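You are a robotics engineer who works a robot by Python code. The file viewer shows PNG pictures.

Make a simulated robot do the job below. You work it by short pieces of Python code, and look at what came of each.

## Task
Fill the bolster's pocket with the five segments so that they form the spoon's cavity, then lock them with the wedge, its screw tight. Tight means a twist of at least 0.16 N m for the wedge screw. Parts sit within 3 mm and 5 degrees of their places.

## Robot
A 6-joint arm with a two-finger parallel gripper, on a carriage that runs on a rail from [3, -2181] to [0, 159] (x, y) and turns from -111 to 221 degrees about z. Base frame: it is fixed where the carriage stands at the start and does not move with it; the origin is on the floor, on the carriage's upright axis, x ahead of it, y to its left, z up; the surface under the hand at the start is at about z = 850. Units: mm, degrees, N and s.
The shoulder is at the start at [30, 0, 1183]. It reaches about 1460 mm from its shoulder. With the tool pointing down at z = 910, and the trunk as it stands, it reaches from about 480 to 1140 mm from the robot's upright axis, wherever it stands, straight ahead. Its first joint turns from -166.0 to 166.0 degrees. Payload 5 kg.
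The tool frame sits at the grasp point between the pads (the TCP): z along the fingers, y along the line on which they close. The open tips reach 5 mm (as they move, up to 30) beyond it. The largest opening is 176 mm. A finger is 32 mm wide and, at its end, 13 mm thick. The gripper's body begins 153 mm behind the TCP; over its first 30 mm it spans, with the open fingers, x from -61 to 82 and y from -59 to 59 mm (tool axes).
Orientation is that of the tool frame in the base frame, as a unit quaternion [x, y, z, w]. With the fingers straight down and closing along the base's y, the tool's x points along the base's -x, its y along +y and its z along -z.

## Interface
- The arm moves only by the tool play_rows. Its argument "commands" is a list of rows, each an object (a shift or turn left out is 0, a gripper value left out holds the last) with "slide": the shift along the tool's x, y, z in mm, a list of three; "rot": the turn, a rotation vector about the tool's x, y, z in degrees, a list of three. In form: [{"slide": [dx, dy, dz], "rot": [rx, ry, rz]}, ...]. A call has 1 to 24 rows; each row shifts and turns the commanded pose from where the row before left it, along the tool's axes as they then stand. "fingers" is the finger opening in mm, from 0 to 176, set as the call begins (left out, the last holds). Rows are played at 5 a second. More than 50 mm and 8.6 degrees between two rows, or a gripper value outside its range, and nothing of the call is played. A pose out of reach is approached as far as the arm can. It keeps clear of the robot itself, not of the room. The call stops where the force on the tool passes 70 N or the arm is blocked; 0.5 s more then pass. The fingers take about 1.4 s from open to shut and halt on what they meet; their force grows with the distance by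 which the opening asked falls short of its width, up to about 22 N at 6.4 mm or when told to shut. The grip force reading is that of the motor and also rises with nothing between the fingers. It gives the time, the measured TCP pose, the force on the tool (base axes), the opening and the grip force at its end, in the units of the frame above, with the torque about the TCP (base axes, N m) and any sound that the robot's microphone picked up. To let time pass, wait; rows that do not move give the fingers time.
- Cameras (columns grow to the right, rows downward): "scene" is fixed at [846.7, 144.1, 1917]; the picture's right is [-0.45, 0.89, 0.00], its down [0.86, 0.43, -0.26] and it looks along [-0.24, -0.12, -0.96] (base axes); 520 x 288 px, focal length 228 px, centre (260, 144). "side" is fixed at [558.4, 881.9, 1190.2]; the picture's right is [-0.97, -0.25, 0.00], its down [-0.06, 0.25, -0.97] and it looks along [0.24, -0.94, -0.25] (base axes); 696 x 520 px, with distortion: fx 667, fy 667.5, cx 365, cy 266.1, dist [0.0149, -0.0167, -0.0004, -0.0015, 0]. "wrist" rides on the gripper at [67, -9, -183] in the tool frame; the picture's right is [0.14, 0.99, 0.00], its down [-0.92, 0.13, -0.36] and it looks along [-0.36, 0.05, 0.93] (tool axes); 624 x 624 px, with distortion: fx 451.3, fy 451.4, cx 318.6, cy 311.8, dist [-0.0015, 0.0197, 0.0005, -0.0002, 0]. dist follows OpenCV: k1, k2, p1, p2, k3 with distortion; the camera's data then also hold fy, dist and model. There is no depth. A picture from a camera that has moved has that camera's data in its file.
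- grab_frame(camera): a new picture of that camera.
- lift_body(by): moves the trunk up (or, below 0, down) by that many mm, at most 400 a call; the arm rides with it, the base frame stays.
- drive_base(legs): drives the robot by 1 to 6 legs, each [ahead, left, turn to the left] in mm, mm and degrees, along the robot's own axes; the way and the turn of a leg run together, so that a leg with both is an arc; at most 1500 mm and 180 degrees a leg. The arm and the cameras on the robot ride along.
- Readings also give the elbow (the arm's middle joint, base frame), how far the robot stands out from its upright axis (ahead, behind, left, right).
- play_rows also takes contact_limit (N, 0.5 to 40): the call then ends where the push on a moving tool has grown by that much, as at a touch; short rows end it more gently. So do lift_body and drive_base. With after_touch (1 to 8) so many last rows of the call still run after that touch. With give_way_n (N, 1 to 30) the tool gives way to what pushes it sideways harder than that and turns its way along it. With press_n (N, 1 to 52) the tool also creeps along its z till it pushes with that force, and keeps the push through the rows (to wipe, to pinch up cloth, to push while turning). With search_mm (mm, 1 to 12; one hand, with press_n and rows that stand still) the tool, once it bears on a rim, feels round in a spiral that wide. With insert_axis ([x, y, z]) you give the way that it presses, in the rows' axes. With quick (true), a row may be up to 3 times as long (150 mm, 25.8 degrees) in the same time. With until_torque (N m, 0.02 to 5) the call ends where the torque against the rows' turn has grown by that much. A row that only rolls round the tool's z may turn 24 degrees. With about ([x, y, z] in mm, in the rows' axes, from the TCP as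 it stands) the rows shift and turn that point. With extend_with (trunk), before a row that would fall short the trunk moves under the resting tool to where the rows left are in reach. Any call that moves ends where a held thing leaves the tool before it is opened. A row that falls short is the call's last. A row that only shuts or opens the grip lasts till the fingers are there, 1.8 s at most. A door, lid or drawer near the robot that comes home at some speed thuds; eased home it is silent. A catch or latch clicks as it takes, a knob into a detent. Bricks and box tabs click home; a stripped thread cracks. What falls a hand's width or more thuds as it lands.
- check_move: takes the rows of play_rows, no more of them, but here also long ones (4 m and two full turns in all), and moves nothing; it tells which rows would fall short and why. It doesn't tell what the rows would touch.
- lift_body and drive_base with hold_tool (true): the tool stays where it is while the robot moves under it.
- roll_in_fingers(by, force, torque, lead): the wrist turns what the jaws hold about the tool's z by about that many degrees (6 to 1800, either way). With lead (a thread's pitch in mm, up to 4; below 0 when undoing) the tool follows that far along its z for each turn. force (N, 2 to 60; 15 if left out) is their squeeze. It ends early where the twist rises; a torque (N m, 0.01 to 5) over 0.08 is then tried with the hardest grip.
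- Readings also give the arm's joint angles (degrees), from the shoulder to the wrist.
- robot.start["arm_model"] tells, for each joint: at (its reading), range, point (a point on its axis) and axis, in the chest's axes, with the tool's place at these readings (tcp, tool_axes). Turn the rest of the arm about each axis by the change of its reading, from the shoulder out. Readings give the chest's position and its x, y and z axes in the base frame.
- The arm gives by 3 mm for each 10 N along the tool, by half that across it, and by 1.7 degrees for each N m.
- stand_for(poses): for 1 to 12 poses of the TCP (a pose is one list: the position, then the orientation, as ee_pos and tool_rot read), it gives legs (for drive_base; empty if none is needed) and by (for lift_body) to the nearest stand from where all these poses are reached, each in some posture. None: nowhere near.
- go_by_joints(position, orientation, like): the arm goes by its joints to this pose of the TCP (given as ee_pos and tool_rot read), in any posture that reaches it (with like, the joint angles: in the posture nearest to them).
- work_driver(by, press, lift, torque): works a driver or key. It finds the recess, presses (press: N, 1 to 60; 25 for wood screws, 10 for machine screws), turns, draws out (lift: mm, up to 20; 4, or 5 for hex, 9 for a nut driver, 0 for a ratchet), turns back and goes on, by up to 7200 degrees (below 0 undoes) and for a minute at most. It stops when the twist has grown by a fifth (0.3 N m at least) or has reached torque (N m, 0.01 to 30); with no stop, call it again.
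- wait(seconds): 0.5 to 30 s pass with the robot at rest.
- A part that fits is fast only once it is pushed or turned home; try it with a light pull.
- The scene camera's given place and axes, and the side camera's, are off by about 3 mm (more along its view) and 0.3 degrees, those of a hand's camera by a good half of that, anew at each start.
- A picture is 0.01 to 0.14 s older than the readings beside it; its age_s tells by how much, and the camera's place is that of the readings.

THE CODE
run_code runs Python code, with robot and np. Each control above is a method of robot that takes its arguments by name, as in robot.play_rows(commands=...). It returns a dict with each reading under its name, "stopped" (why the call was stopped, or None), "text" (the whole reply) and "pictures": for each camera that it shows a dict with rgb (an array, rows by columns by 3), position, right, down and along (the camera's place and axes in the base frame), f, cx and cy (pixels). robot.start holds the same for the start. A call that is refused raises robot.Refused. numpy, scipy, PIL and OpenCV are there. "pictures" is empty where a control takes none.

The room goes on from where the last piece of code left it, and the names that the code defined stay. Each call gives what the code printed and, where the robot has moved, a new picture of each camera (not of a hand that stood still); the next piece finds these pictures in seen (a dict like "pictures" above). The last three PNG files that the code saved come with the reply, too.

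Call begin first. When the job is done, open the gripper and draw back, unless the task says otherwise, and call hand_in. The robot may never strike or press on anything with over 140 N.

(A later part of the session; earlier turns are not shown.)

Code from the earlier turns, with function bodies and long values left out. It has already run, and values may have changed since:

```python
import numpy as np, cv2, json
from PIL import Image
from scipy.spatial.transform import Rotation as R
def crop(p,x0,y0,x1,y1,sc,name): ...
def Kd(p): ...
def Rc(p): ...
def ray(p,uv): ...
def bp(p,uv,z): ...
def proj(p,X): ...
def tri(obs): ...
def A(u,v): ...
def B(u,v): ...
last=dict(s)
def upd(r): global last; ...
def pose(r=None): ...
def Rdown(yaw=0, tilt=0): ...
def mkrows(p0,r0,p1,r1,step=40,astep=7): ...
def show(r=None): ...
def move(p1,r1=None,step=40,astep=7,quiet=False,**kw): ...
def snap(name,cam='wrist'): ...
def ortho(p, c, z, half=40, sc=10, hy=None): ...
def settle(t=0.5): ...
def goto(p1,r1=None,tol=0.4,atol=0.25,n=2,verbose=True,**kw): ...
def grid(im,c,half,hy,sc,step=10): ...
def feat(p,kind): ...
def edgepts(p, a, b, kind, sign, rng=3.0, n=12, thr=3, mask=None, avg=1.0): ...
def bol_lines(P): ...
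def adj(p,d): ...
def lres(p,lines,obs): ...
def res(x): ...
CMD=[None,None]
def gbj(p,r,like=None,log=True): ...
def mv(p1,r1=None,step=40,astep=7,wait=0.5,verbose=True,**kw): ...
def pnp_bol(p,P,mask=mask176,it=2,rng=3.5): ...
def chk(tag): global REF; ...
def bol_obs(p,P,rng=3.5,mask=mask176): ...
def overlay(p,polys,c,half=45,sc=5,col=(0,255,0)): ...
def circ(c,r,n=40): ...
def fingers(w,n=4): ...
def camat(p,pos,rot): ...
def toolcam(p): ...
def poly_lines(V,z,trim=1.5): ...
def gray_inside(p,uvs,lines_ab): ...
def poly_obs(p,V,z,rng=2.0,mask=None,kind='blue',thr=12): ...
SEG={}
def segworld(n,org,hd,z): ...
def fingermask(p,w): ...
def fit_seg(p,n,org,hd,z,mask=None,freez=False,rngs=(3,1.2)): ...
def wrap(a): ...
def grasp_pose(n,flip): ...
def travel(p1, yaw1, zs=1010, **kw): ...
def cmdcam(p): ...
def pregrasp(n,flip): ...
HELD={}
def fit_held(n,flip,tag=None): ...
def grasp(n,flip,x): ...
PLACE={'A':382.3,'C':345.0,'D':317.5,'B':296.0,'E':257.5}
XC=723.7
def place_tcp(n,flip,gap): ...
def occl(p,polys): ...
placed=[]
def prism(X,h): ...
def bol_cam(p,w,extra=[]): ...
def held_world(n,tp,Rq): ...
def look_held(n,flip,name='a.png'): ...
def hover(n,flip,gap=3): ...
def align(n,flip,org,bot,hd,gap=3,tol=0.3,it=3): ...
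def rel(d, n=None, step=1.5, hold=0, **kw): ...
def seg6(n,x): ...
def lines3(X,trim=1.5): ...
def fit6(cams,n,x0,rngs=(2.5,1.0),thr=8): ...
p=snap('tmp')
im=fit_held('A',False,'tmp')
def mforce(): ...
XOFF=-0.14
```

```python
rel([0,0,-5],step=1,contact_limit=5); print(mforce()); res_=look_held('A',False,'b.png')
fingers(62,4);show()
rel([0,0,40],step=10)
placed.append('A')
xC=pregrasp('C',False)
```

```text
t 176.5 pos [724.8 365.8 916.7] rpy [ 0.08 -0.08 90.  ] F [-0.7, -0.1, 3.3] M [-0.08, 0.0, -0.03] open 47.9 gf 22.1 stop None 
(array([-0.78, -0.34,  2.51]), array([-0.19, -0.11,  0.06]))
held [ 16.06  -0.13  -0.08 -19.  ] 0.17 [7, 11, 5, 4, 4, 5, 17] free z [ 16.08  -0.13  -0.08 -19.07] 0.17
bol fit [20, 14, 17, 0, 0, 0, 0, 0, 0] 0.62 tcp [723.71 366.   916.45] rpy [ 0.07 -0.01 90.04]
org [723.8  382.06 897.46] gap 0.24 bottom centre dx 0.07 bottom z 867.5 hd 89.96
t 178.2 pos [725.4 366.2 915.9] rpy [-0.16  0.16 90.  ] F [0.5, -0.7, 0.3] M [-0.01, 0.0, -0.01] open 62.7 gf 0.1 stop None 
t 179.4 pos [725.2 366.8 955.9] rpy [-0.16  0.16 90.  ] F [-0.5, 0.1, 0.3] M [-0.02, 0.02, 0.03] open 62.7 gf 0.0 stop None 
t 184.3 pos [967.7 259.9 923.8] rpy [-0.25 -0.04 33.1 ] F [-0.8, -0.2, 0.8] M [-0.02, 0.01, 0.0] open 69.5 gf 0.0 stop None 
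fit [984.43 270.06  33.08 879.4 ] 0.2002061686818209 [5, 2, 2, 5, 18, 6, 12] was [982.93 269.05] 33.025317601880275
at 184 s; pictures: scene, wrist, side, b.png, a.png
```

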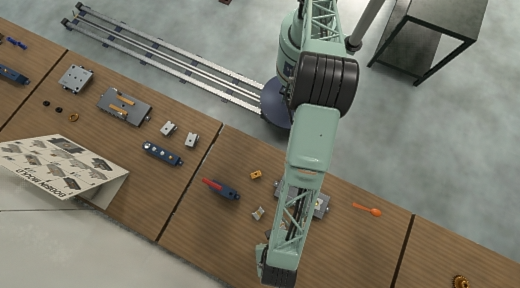

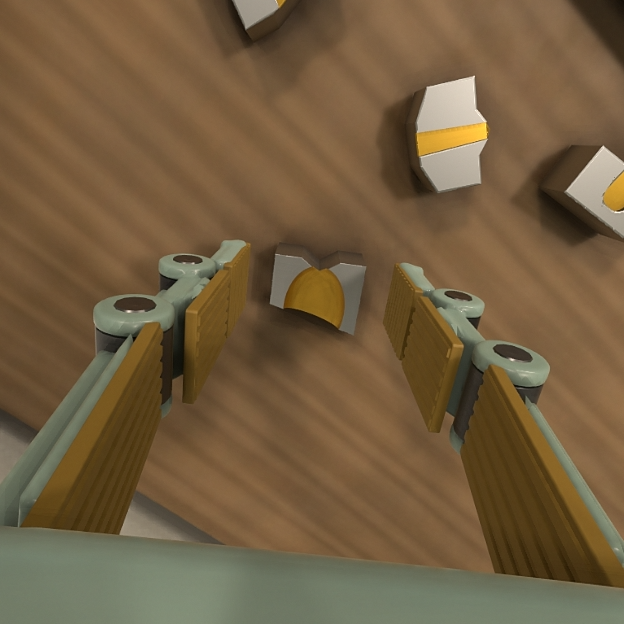

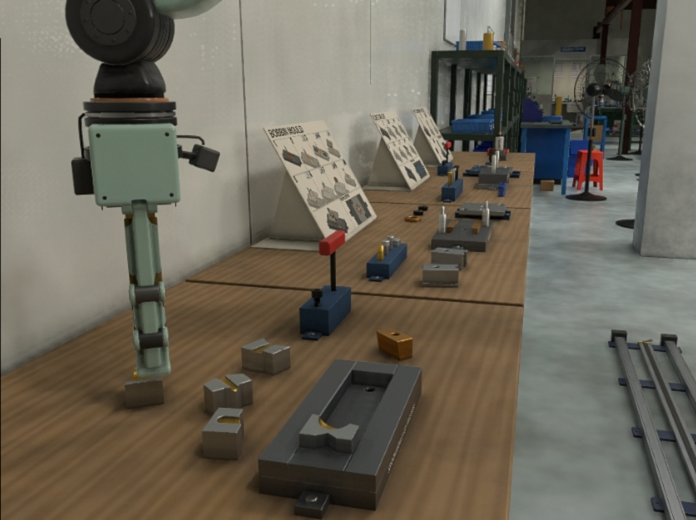

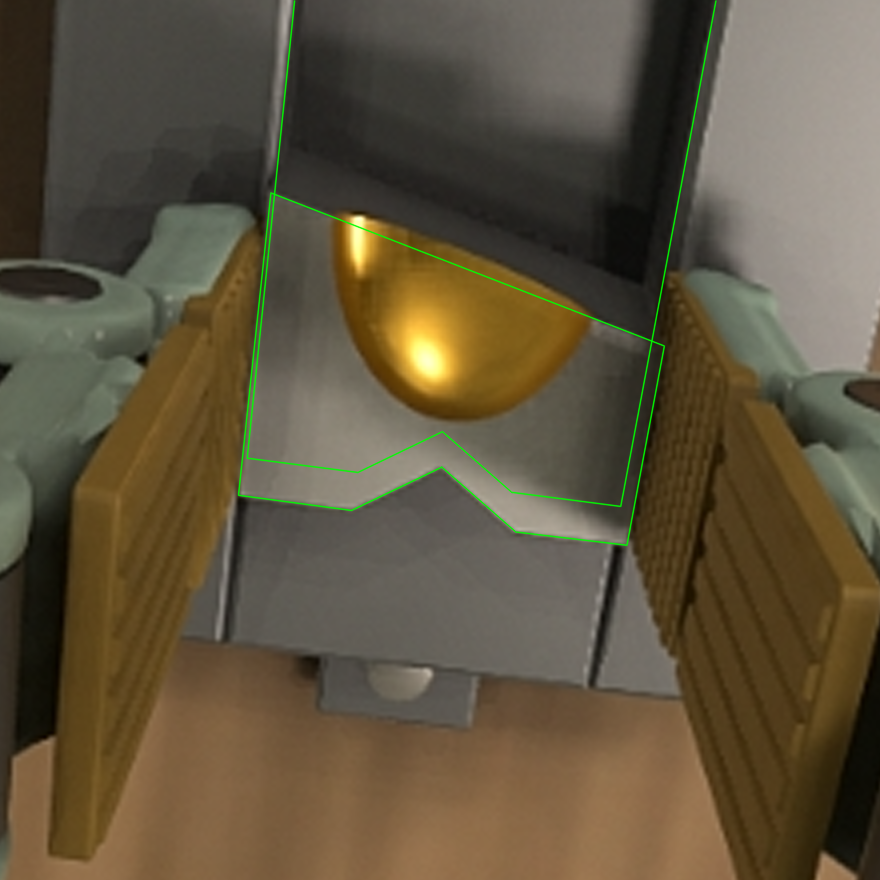

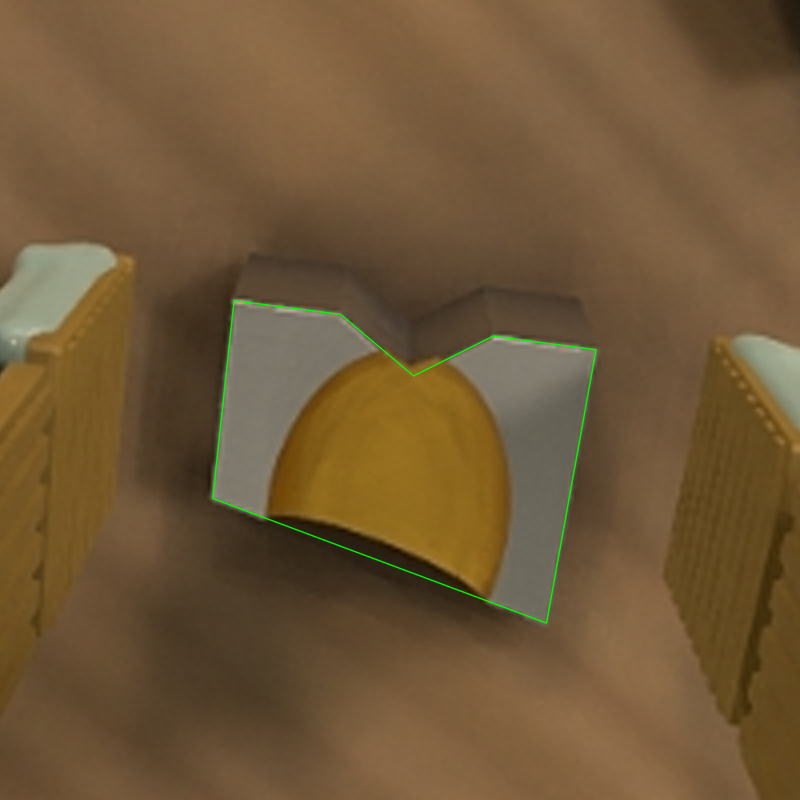

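```python
def grasp(n,flip,x):
    S=SEG[n];S['org']=x[:2].copy();S['hd']=(S['hd']+x[2])/2
    g,yaw=grasp_pose(n,flip);g[2]-=0.5
    gbj(g,Rdown(yaw));settle();show()
    fingers(52,3);fingers(0,5);show()
    rel([0,0,50],step=10);settle()
    Image.fromarray(fit_held(n,flip)).save('b.png')
def hover(n,flip,gap=10,xb=0.8):
    t,yaw=place_tcp(n,flip,gap);t[2]=937;t[0]+=xb
    travel(t,yaw,zs=975)
    return look_held(n,flip)
def align(n,flip,org,bot,hd,gap=10,tol=0.2,it=5):
    for k in range(it):
        dx=XC+XOFF-bot[0];dy=PLACE[n]-gap-org[1];dh=wrap(90-hd)
        if abs(dx)<tol and abs(dy)<1.5 and abs(dh)<0.35: break
        t=CMD[0]+[dx,dy if abs(dy)>1 else 0,0];q=R.from_euler('z',dh if abs(dh)>0.25 else 0,degrees=True)*CMD[1]
        gbj(t,q);settle();show()
        if last['stopped']: break
        org,bot,hd=look_held(n,flip)
    return org,bot,hd
grasp('C',False,xC)
if last['opening']>40:
    res_=hover('C',False)
    res_=align('C',False,*res_)
```

```text
t 185.8 pos [969.3 260.8 897.5] rpy [-0.25 -0.04 33.1 ] F [0.1, -0.8, 0.4] M [0.0, 0.01, 0.0] open 69.5 gf 0.2 stop None 
t 188.1 pos [969.3 260.8 897.5] rpy [-0.25 -0.04 33.1 ] F [-0.8, -0.5, 0.1] M [-0.01, 0.01, 0.0] open 48.0 gf 22.3 stop None 
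t 189.7 pos [969.8 260.8 947.5] rpy [-0.33  0.1  33.1 ] F [-0.6, -0.8, -3.0] M [0.0, 0.0, 0.0] open 48.0 gf 21.4 stop None 
held [ 17.    -0.23  -0.2  -19.  ] 0.41 [5, 2, 2, 5, 16, 7, 12] free z [ 16.76  -0.25  -0.17 -18.21] 0.42
t 195.1 pos [723.7 319.  936.7] rpy [-0.08  0.08 89.84] F [-0.3, 0.8, -3.2] M [-0.02, 0.0, -0.01] open 48.0 gf 21.9 stop None 
held [ 16.98  -0.14   0.02 -19.  ] 0.27 [5, 2, 2, 5, 18, 7, 12] free z [ 16.71  -0.19  -0.01 -18.19] 0.26
bol fit [22, 24, 19, 0, 6, 0, 0, 0, 0] 0.65 tcp [722.58 318.21 937.01] rpy [ 0.17 -0.08 89.97]
org [722.67 335.21 918.03] gap 9.79 bottom centre dx -1.12 bottom z 888.0 hd 89.99
t 196.3 pos [724.6 317.3 936.6] rpy [-0.08  0.08 89.84] F [-0.5, -0.3, -2.9] M [-0.03, 0.0, -0.01] open 48.0 gf 21.7 stop None 
held [ 16.95  -0.13   0.04 -19.  ] 0.27 [5, 2, 2, 5, 18, 7, 12] free z [ 16.71  -0.18   0.02 -18.28] 0.26
bol fit [22, 24, 20, 0, 6, 0, 0, 0, 0] 0.48 tcp [724.32 317.95 937.04] rpy [ 0.12 -0.1  89.96]
org [724.42 334.94 918.07] gap 10.06 bottom centre dx 0.65 bottom z 888.0 hd 90.0
t 197.3 pos [724.3 317.7 937.4] rpy [-0.08  0.08 89.84] F [0.2, 0.8, -2.9] M [-0.03, 0.02, 0.0] open 48.0 gf 21.8 stop None 
held [ 16.94  -0.12   0.07 -19.  ] 0.28 [5, 2, 2, 5, 18, 5, 12] free z [ 16.71  -0.18   0.02 -18.3 ] 0.27
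bol fit [22, 24, 19, 0, 6, 0, 0, 0, 0] 0.57 tcp [723.04 318.42 936.99] rpy [ 0.06 -0.11 89.96]
org [723.15 335.39 918.02] gap 9.61 bottom centre dx -0.59 bottom z 888.0 hd 90.03
t 198.3 pos [724.3 317.7 937.4] rpy [-0.08  0.08 89.84] F [0.3, 0.1, -3.5] M [-0.02, 0.0, 0.01] open 48.0 gf 21.7 stop None 
held [ 16.94  -0.12   0.09 -19.  ] 0.27 [5, 2, 2, 5, 18, 6, 12] free z [ 16.72  -0.17   0.04 -18.33] 0.26
bol fit [22, 24, 19, 0, 6, 0, 0, 0, 0] 0.57 tcp [723.09 318.43 936.92] rpy [ 0.12 -0.09 89.95]
org [723.19 335.39 917.94] gap 9.61 bottom centre dx -0.59 bottom z 887.9 hd 90.03
t 199.4 pos [724.8 317.6 936.7] rpy [-0.08  0.08 89.84] F [0.6, -0.3, -3.3] M [-0.03, 0.03, 0.02] open 48.0 gf 21.2 stop None 
held [ 16.95  -0.12   0.07 -19.  ] 0.27 [5, 2, 2, 5, 18, 7, 12] free z [ 16.72  -0.17   0.06 -18.3 ] 0.26
bol fit [22, 24, 20, 0, 6, 0, 0, 0, 0] 0.59 tcp [724.43 318.01 936.97] rpy [ 0.04 -0.08 89.95]
org [724.55 334.99 918.  ] gap 10.01 bottom centre dx 0.82 bottom z 888.0 hd 90.02
t 200.4 pos [723.6 319.1 936.6] rpy [-0.08  0.08 89.84] F [0.9, 0.5, -3.7] M [-0.07, 0.03, 0.0] open 48.0 gf 22.0 stop None 
held [ 16.95  -0.13   0.04 -19.  ] 0.27 [5, 2, 2, 5, 18, 5, 12] free z [ 16.72  -0.18  -0.01 -18.28] 0.26
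bol fit [22, 24, 19, 0, 6, 0, 0, 0, 0] 0.54 tcp [723.24 318.49 936.91] rpy [ 0.11 -0.07 89.96]
org [723.34 335.47 917.93] gap 9.53 bottom centre dx -0.42 bottom z 887.9 hd 90.0
at 200 s; pictures: scene, wrist, side, b.png, a.png
```

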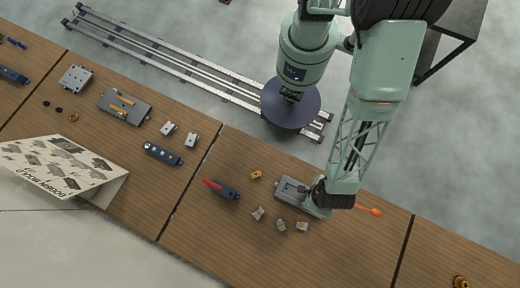

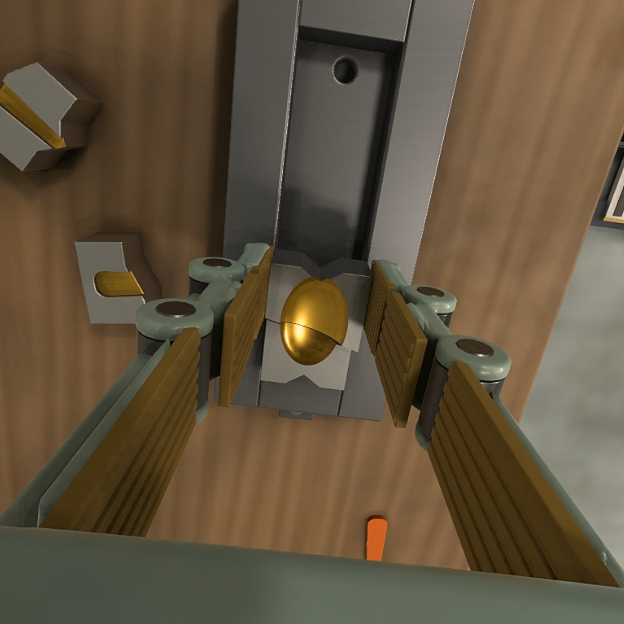

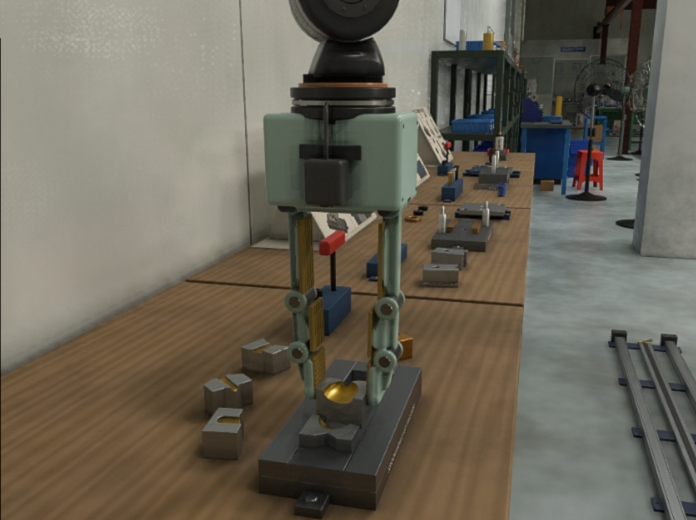

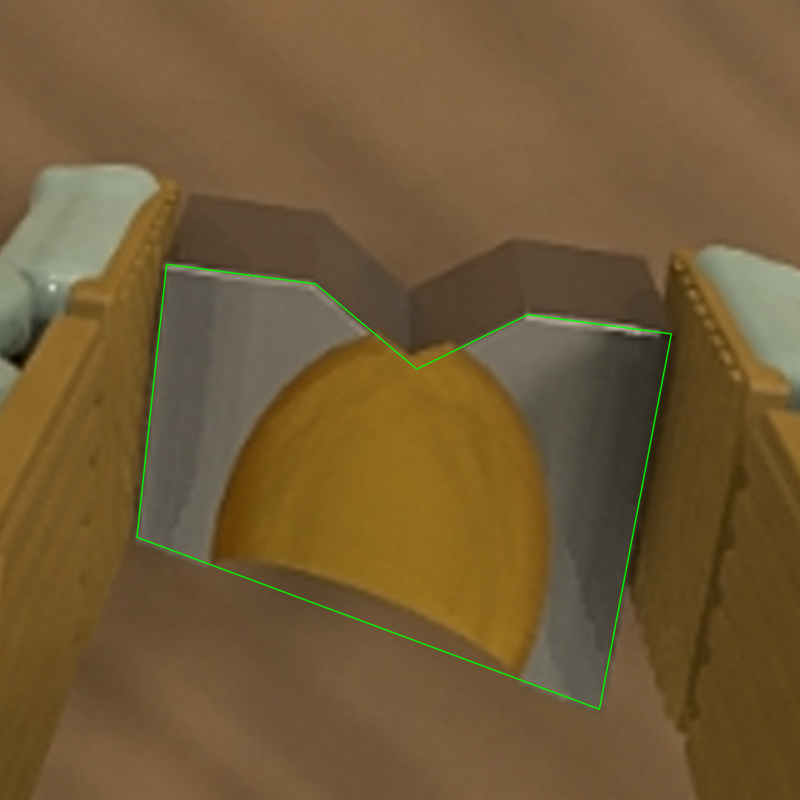

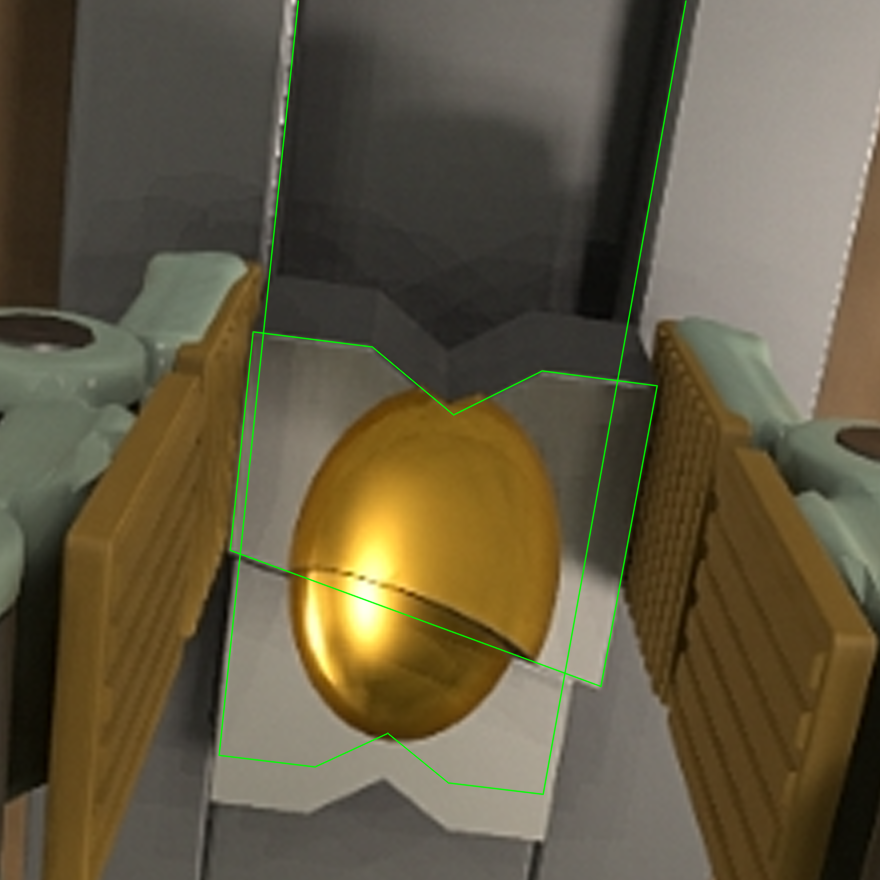

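```python
import io,contextlib
def quiet(f,*a,**k):
    with contextlib.redirect_stdout(io.StringIO()): return f(*a,**k)
def stepdown(n,flip,steps,lim=4.0):
    F0,_=mforce()
    for d in steps:
        r=quiet(rel,[0,0,-d],step=1)
        if r['stopped']: show(); return False
        F,M=mforce()
        org,bot,hd=quiet(look_held,n,flip)
        print('dF',F-F0,'M',M,'dx %.2f zb %.1f gap %.1f hd %.2f'%(bot[0]-XC,bot[2],PLACE[n]-org[1],hd),'held',HELD[n][:3],last['opening'])
        if F[2]-F0[2]>lim or last['opening']<40: return False
    return True
ok=stepdown('C',False,[2,1,1,1,1,1,1])
```

```text
dF [-0.24 -0.08  0.61] M [-0.05  0.02  0.01] dx -0.42 zb 886.5 gap 9.5 hd 90.00 held [17.01 -0.13  0.04] 48.0
dF [-0.36 -0.36  0.3 ] M [-0.08 -0.01  0.  ] dx -0.62 zb 885.3 gap 9.6 hd 89.94 held [17.04 -0.15 -0.02] 48.0
dF [-0.07 -0.61  0.21] M [ 0.   -0.02  0.  ] dx -0.56 zb 884.2 gap 9.7 hd 89.94 held [17.04 -0.15 -0.01] 48.0
dF [-0.12 -0.37  0.38] M [-0.01  0.02  0.01] dx -0.51 zb 883.2 gap 9.6 hd 89.94 held [17.07 -0.16 -0.02] 48.0
dF [ 0.19 -0.3   0.34] M [ 0.   -0.03 -0.02] dx -1.31 zb 882.2 gap 10.0 hd 89.92 held [17.04 -0.15 -0.02] 48.0
dF [0.65 0.07 0.43] M [-0.08 -0.02  0.  ] dx -1.04 zb 881.2 gap 10.0 hd 89.97 held [17.03 -0.15  0.01] 48.0
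dF [ 0.97 -0.38  1.61] M [-0.02 -0.05  0.  ] dx -0.63 zb 880.6 gap 10.0 hd 89.98 held [17.06 -0.15  0.01] 48.0
at 209 s; pictures: scene, wrist, side, a.png
```

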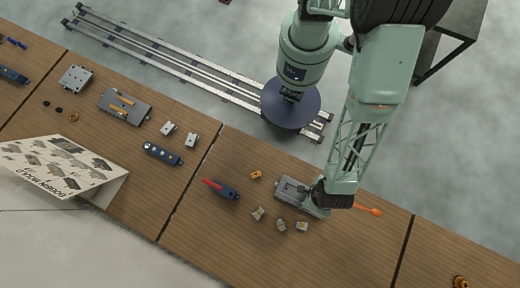

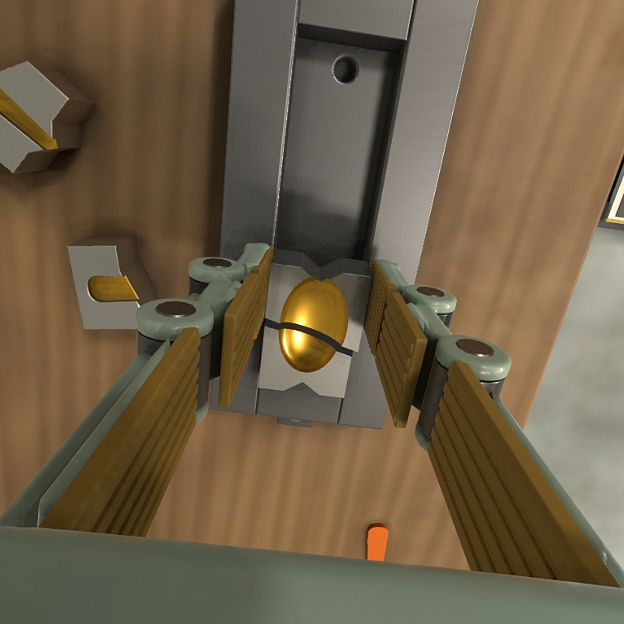

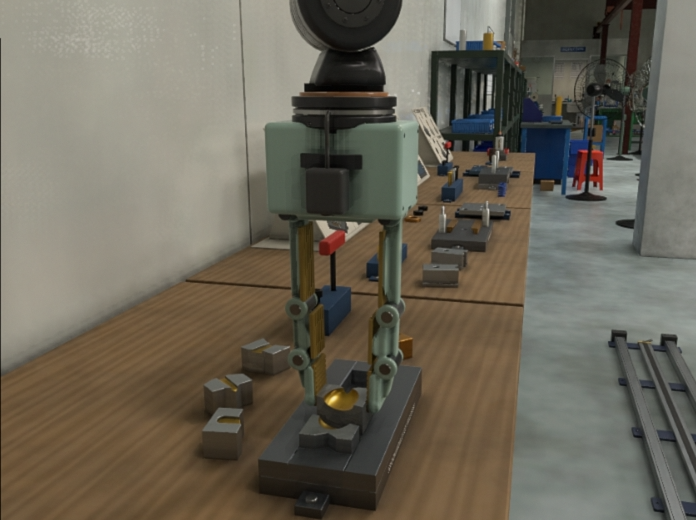

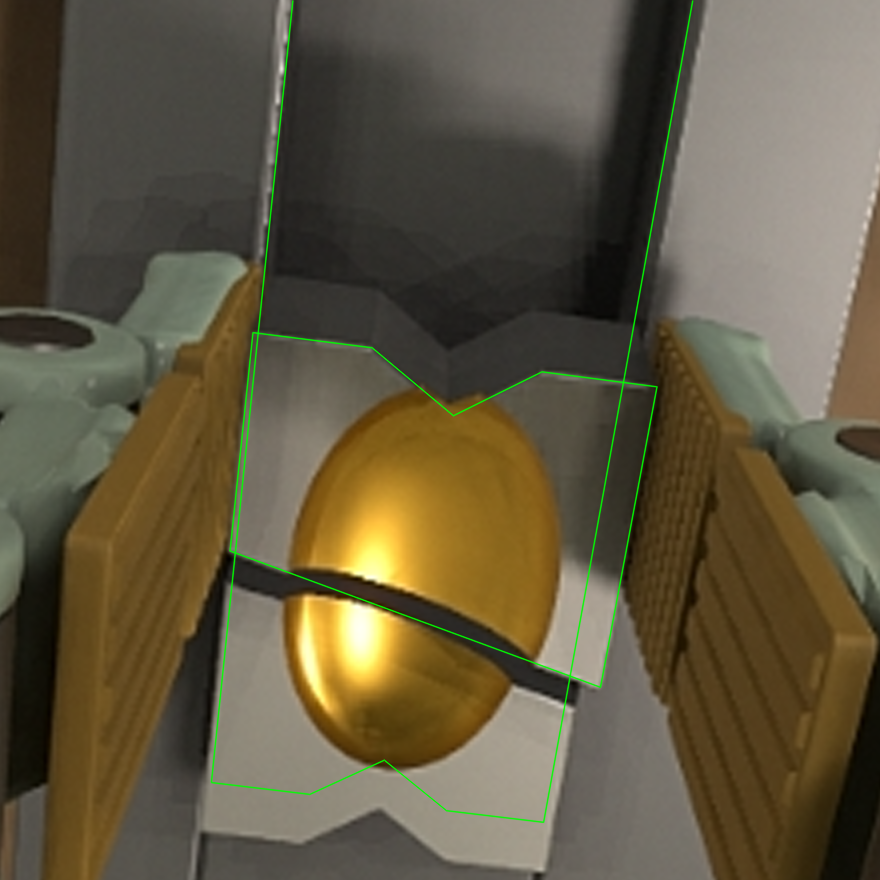

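```python
quiet(rel,[0.7,0,0])
ok=stepdown('C',False,[1,2,3,4.5])
if ok:
    rel([0,13,0],step=1,contact_limit=5); print(mforce()); res_=look_held('C',False)
```

```text
dF [ 0.75  0.53 -0.51] M [-0.05  0.    0.01] dx -0.24 zb 879.3 gap 9.9 hd 89.96 held [17.07 -0.15 -0.01] 48.0
dF [ 0.57  0.51 -0.39] M [-0.04 -0.02 -0.03] dx -0.12 zb 876.8 gap 9.8 hd 89.95 held [17.1  -0.15  0.01] 48.0
dF [-0.57  0.33 -0.56] M [0.01 0.04 0.02] dx 0.23 zb 874.1 gap 10.7 hd 90.03 held [17.03 -0.13  0.04] 48.0
dF [-0.25  0.21 -0.33] M [-0.03  0.    0.03] dx 0.18 zb 869.4 gap 9.7 hd 89.94 held [17.03 -0.12 -0.02] 48.0
t 218.6 pos [725.  327.2 918.9] rpy [-0.08  0.08 90.  ] F [-0.3, -0.9, -2.3] M [-0.06, 0.05, 0.01] open 48.0 gf 21.8 stop stopped in row 12: the force on the tool changed by as much as was asked; the commanded pose now lies on the row's line, as far along as the tool got 
(array([-0.48, -0.95, -3.44]), array([-0.04, -0.01,  0.08]))
held [ 16.94  -0.1    0.02 -19.  ] 0.29 [5, 2, 2, 5, 18, 5, 12] free z [ 16.69  -0.15  -0.01 -18.24] 0.27
bol fit [21, 22, 18, 0, 0, 0, 0, 0, 0] 0.66 tcp [723.87 327.57 918.77] rpy [ 0.1  -0.05 89.99]
org [723.94 344.53 899.79] gap 0.47 bottom centre dx 0.18 bottom z 869.8 hd 90.0
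at 219 s; pictures: scene, wrist, side, a.png
```

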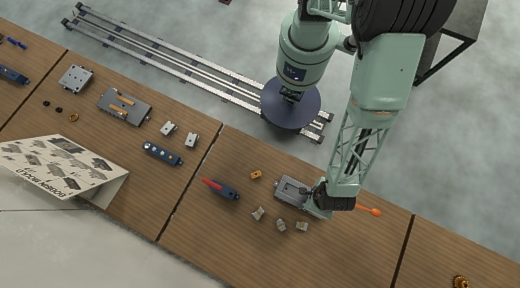

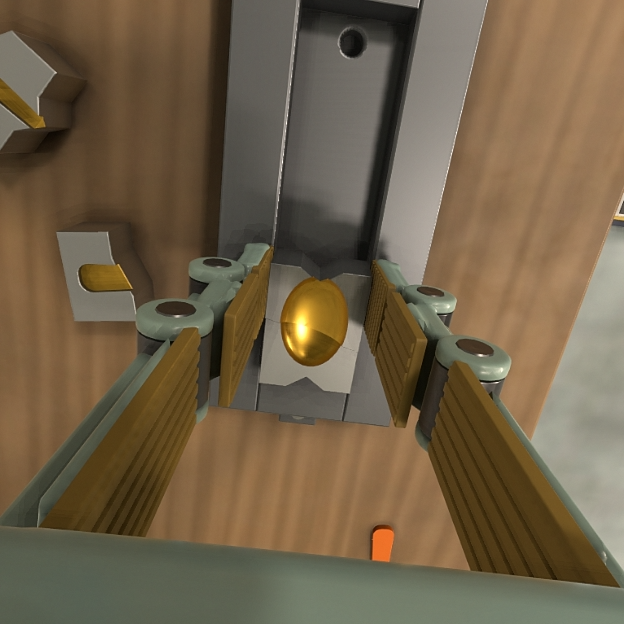

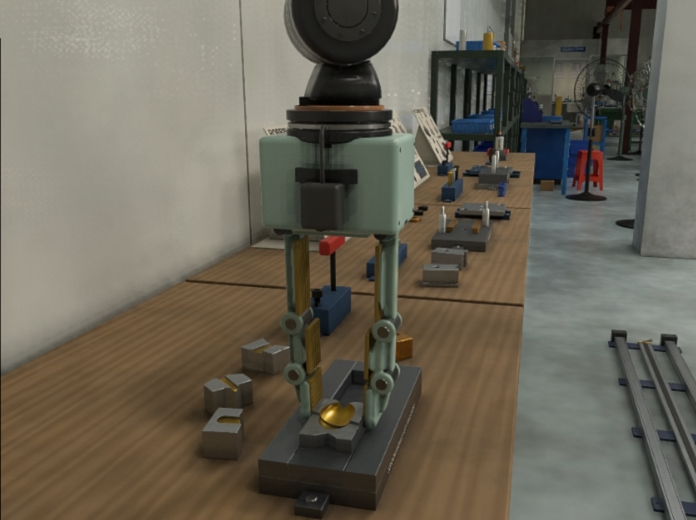

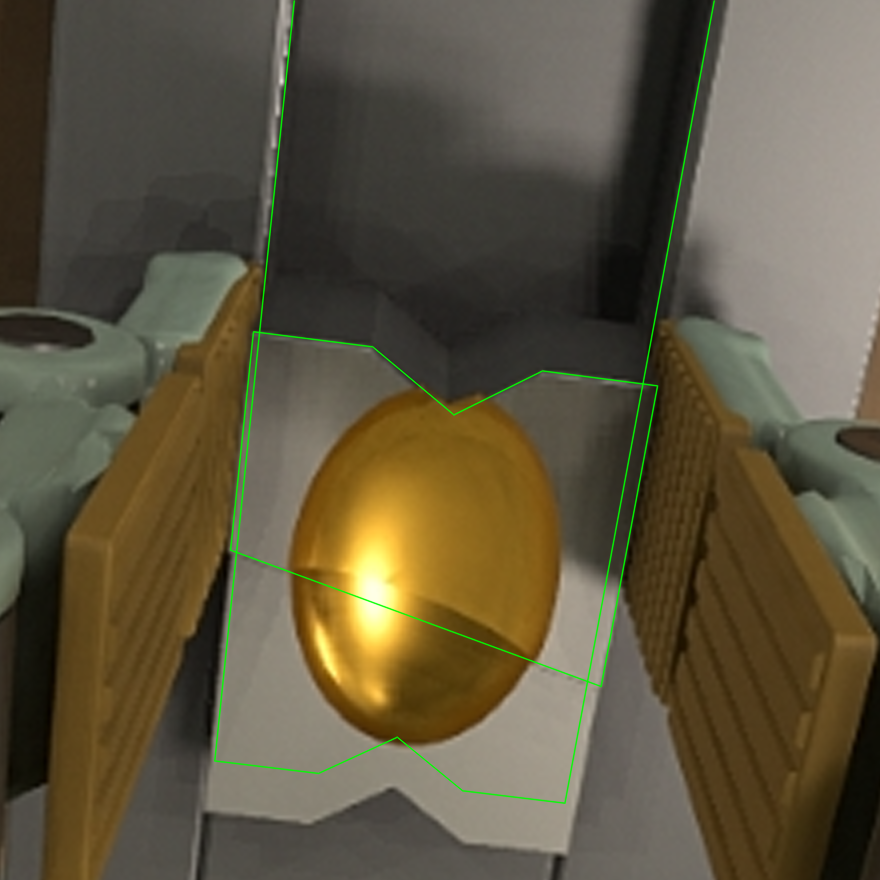

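```python
def setdown(n,flip):
    rel([0,0,-4.5],step=1,contact_limit=5); print(mforce()); r=look_held(n,flip,'b.png')
    fingers(62,4);show()
    rel([0,0,40],step=10)
    placed.append(n)
setdown('C',False)
xD=pregrasp('D',False)
```

```text
t 220.8 pos [724.3 328.3 915.4] rpy [-0.08  0.08 90.  ] F [-0.7, -1.0, -1.4] M [-0.03, 0.01, 0.06] open 48.0 gf 21.6 stop stopped in row 5: the force on the tool changed by as much as was asked; the commanded pose now lies on the row's line, as far along as the tool got 
(array([-0.2 , -0.94, -2.87]), array([-0.04, -0.02,  0.03]))
held [ 16.93  -0.08   0.1  -19.  ] 0.3 [5, 2, 2, 5, 18, 4, 12] free z [ 16.66  -0.15   0.   -18.13] 0.27
bol fit [20, 22, 17, 0, 0, 0, 0, 0, 0] 0.6 tcp [723.34 327.95 915.75] rpy [ 0.13 -0.   90.03]
org [723.37 344.88 896.75] gap 0.12 bottom centre dx -0.4 bottom z 866.8 hd 90.12
t 222.5 pos [724.3 328.3 915.4] rpy [-0.08  0.08 90.  ] F [0.2, 0.5, -0.4] M [0.01, 0.01, -0.04] open 62.2 gf 0.1 stop None 
t 223.8 pos [724.8 328.8 956.6] rpy [-0.08  0.08 90.  ] F [-0.2, 0.4, -0.2] M [-0.02, 0.03, 0.02] open 62.2 gf 0.0 stop None 
t 228.6 pos [878.1 259.7 923. ] rpy [  0.04  -0.11 142.19] F [-0.2, 1.1, 0.9] M [-0.02, -0.02, 0.02] open 69.7 gf 0.1 stop None 
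fit [866.12 269.43 142.9  879.4 ] 0.3871908611139147 [5, 2, 2, 5, 9, 6, 3, 6, 9] was [865.23 269.02] 142.49848222979156
at 229 s; pictures: scene, wrist, side, b.png, a.png
```

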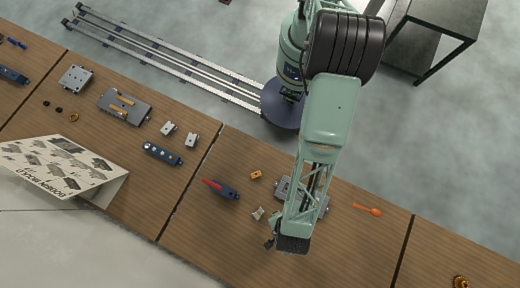

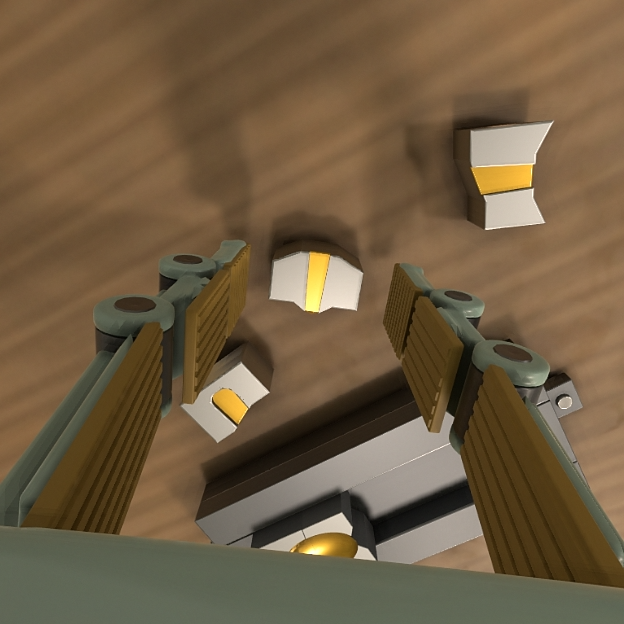

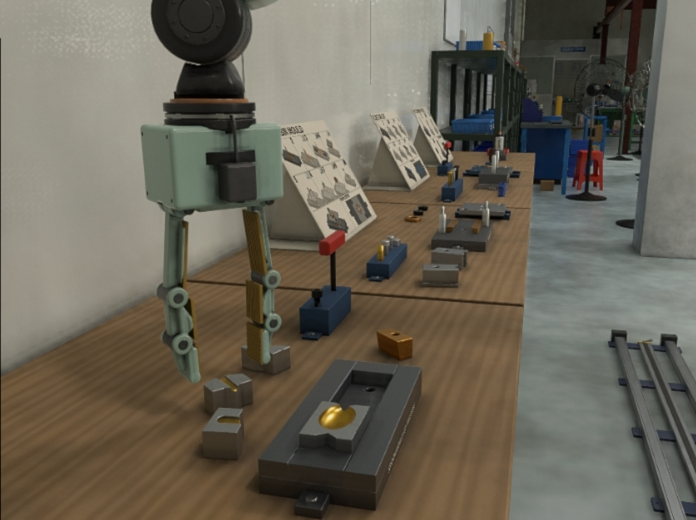

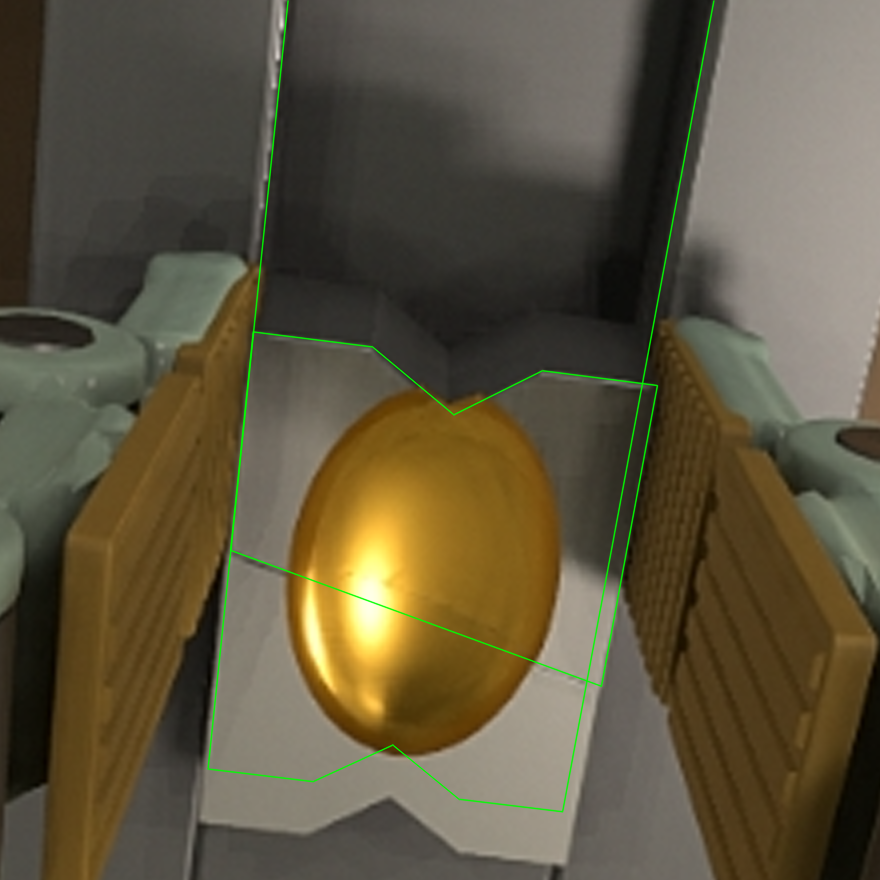

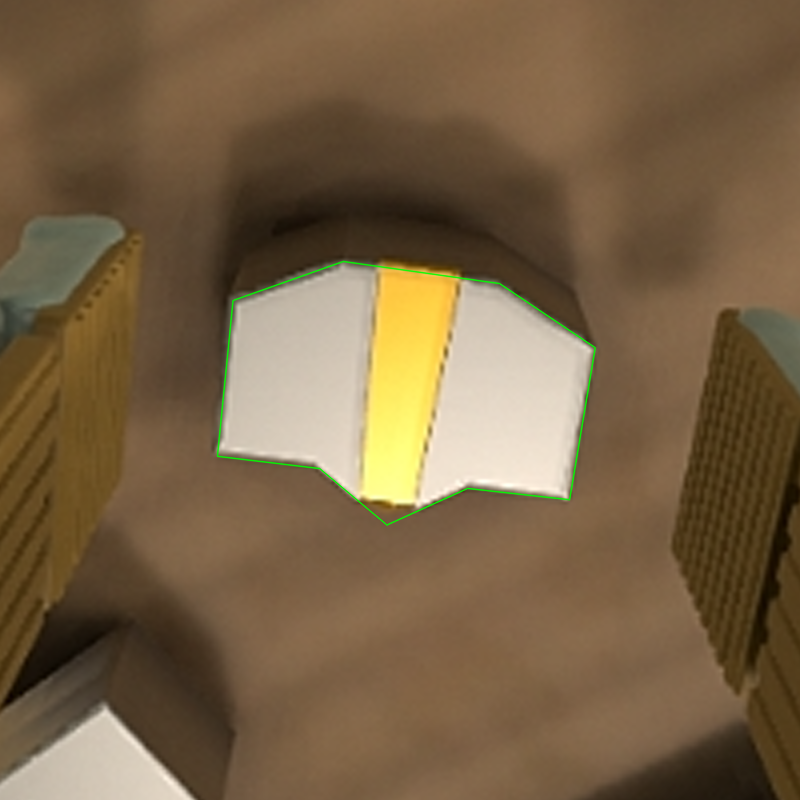

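```python
grasp('D',False,xD)
if last['opening']>40:
    res_=hover('D',False,xb=1.2)
    res_=align('D',False,*res_,tol=0.6,it=3)
```

```text
t 230.0 pos [879.6 260.3 898.1] rpy [  0.11   0.04 142.8 ] F [-0.6, -0.8, 0.4] M [0.01, -0.02, 0.01] open 69.7 gf 0.1 stop None 
t 232.5 pos [879.5 260.3 898.1] rpy [  0.11   0.04 142.8 ] F [0.2, -0.3, -0.1] M [-0.01, -0.02, 0.0] open 48.0 gf 21.8 stop None 
t 233.9 pos [880.  260.  947.8] rpy [  0.07   0.15 142.8 ] F [-0.3, 0.0, -2.5] M [0.0, 0.04, 0.0] open 48.0 gf 21.8 stop None 
held [ 17.2    0.08  -0.11 -19.  ] 0.41 [5, 3, 2, 5, 9, 6, 2, 6, 9] free z [ 18.5    0.34   0.1  -22.8 ] 0.43
t 238.9 pos [723.6 290.9 936.5] rpy [ 0.16  0.   90.  ] F [-0.1, 0.6, -3.8] M [-0.01, -0.04, -0.01] open 48.0 gf 20.9 stop None 
held [ 16.82   0.06   0.25 -19.  ] 0.49 [5, 2, 2, 5, 9, 6, 3, 6, 9] free z [ 17.59   0.22   0.18 -21.4 ] 0.42
bol fit [20, 27, 18, 32, 6, 0, 0, 0, 0] 0.77 tcp [723.85 291.04 936.82] rpy [ 0.3  -0.15 90.05]
org [723.68 307.91 917.87] gap 9.59 bottom centre dx -0.16 bottom z 887.8 hd 90.3
at 239 s; pictures: scene, wrist, side, b.png, a.png
```

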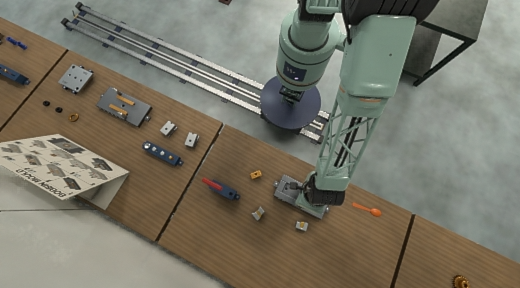

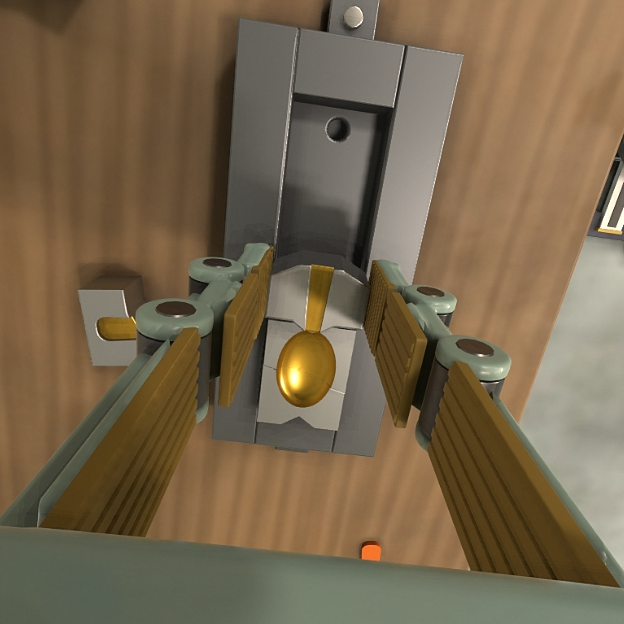

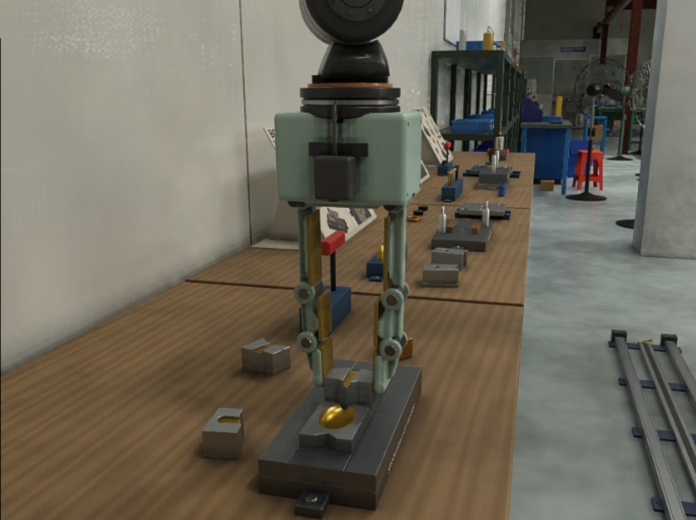

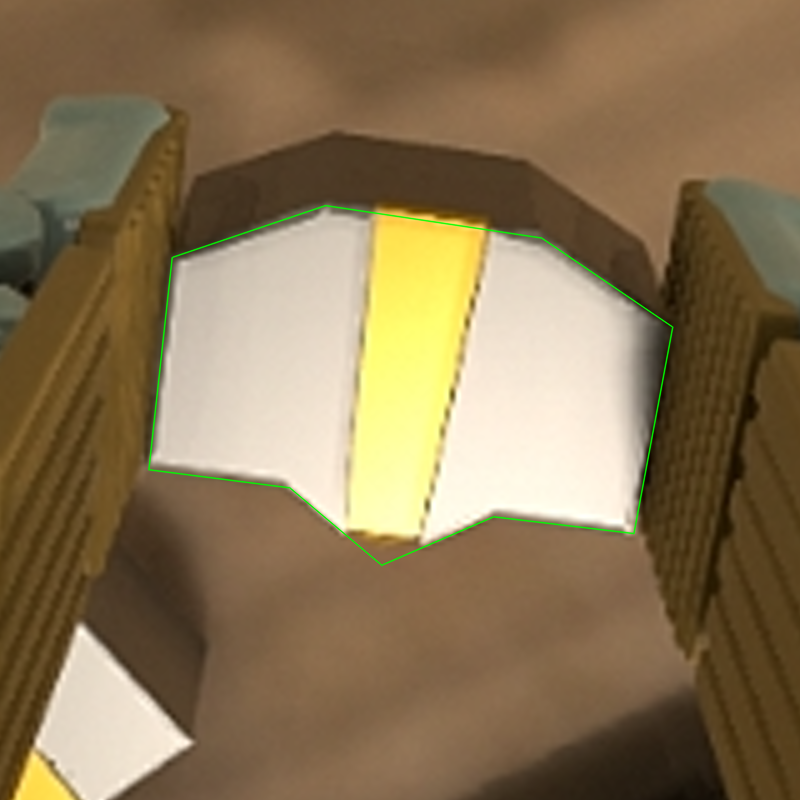

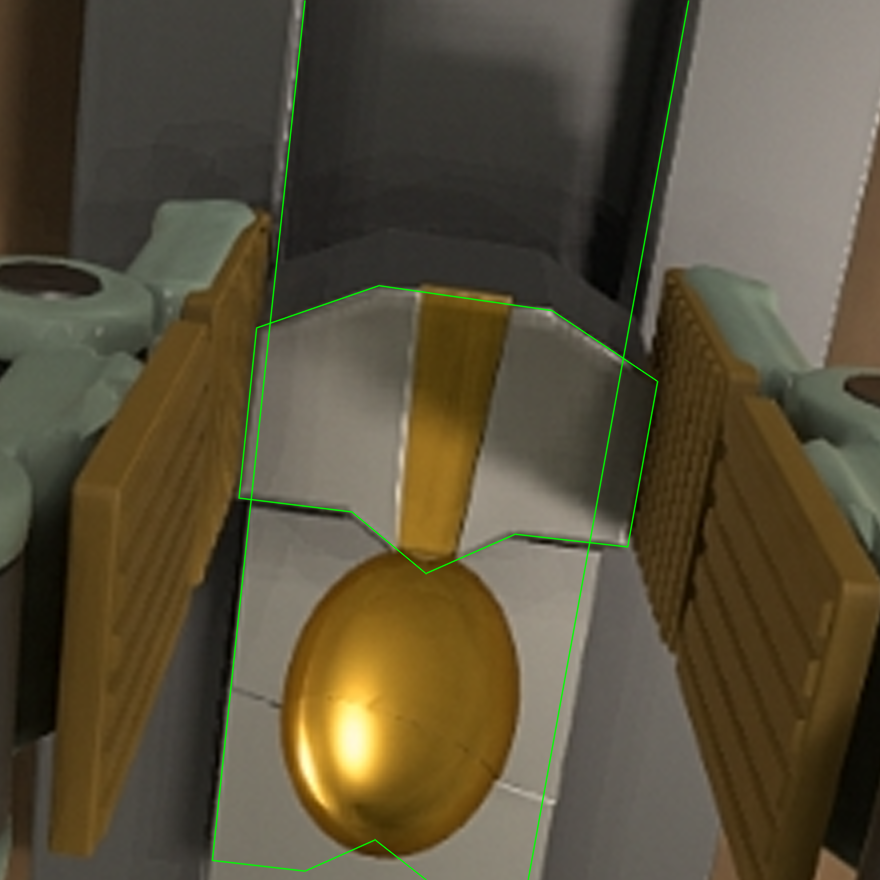

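```python
ok=stepdown('D',False,[3,1.5,1.5,1.5,1.5,4,5])
if ok:
    rel([0,13,0],step=1,contact_limit=5); print(mforce()); res_=look_held('D',False)
```

```text
dF [ 0.17 -0.06  0.3 ] M [-0.04 -0.05  0.  ] dx 0.03 zb 885.3 gap 10.5 hd 90.22 held [16.87  0.05  0.17] 48.0
dF [-0.38  0.02  0.38] M [-0.02 -0.04  0.04] dx -0.66 zb 883.1 gap 10.9 hd 90.22 held [16.86  0.05  0.15] 48.0
dF [-0.11  0.35  0.14] M [-0.02  0.02 -0.01] dx -0.98 zb 881.8 gap 10.0 hd 90.17 held [16.87  0.05  0.11] 48.0
dF [-0.1   0.   -0.02] M [ 0.    0.   -0.04] dx -0.60 zb 880.6 gap 9.9 hd 90.17 held [16.87  0.05  0.12] 48.0
dF [-0.12  0.54  0.42] M [-0.01 -0.03  0.01] dx -0.53 zb 878.5 gap 9.9 hd 90.22 held [16.86  0.05  0.16] 48.0
dF [ 0.28  0.25 -0.21] M [-0.02 -0.02  0.  ] dx -0.54 zb 874.6 gap 9.8 hd 90.21 held [16.86  0.05  0.17] 48.0
dF [0.38 0.64 0.1 ] M [-0.01 -0.04 -0.01] dx -0.64 zb 870.3 gap 10.6 hd 90.06 held [16.84  0.07 -0.01] 48.0
t 253.3 pos [724.8 299.4 917.8] rpy [ 0.16  0.32 90.32] F [0.2, -1.8, -3.6] M [-0.05, -0.03, 0.04] open 48.0 gf 21.4 stop stopped in row 13: the force on the tool changed by as much as was asked; the commanded pose now lies on the row's line, as far along as the tool got 
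(array([ 0.21, -1.76, -3.53]), array([-0.03, -0.03,  0.04]))
held [ 16.53   0.12   0.05 -19.  ] 0.35 [5, 2, 2, 5, 9, 6, 2, 5, 9] free z [ 17.5    0.28  -0.03 -22.12] 0.34
bol fit [20, 25, 18, 13, 6, 0, 0, 0, 0] 0.73 tcp [723.54 300.2  918.37] rpy [ 0.4   0.09 90.26]
org [723.21 316.7  899.35] gap 0.8 bottom centre dx -0.65 bottom z 869.4 hd 90.31
at 254 s; pictures: scene, wrist, side, a.png
```

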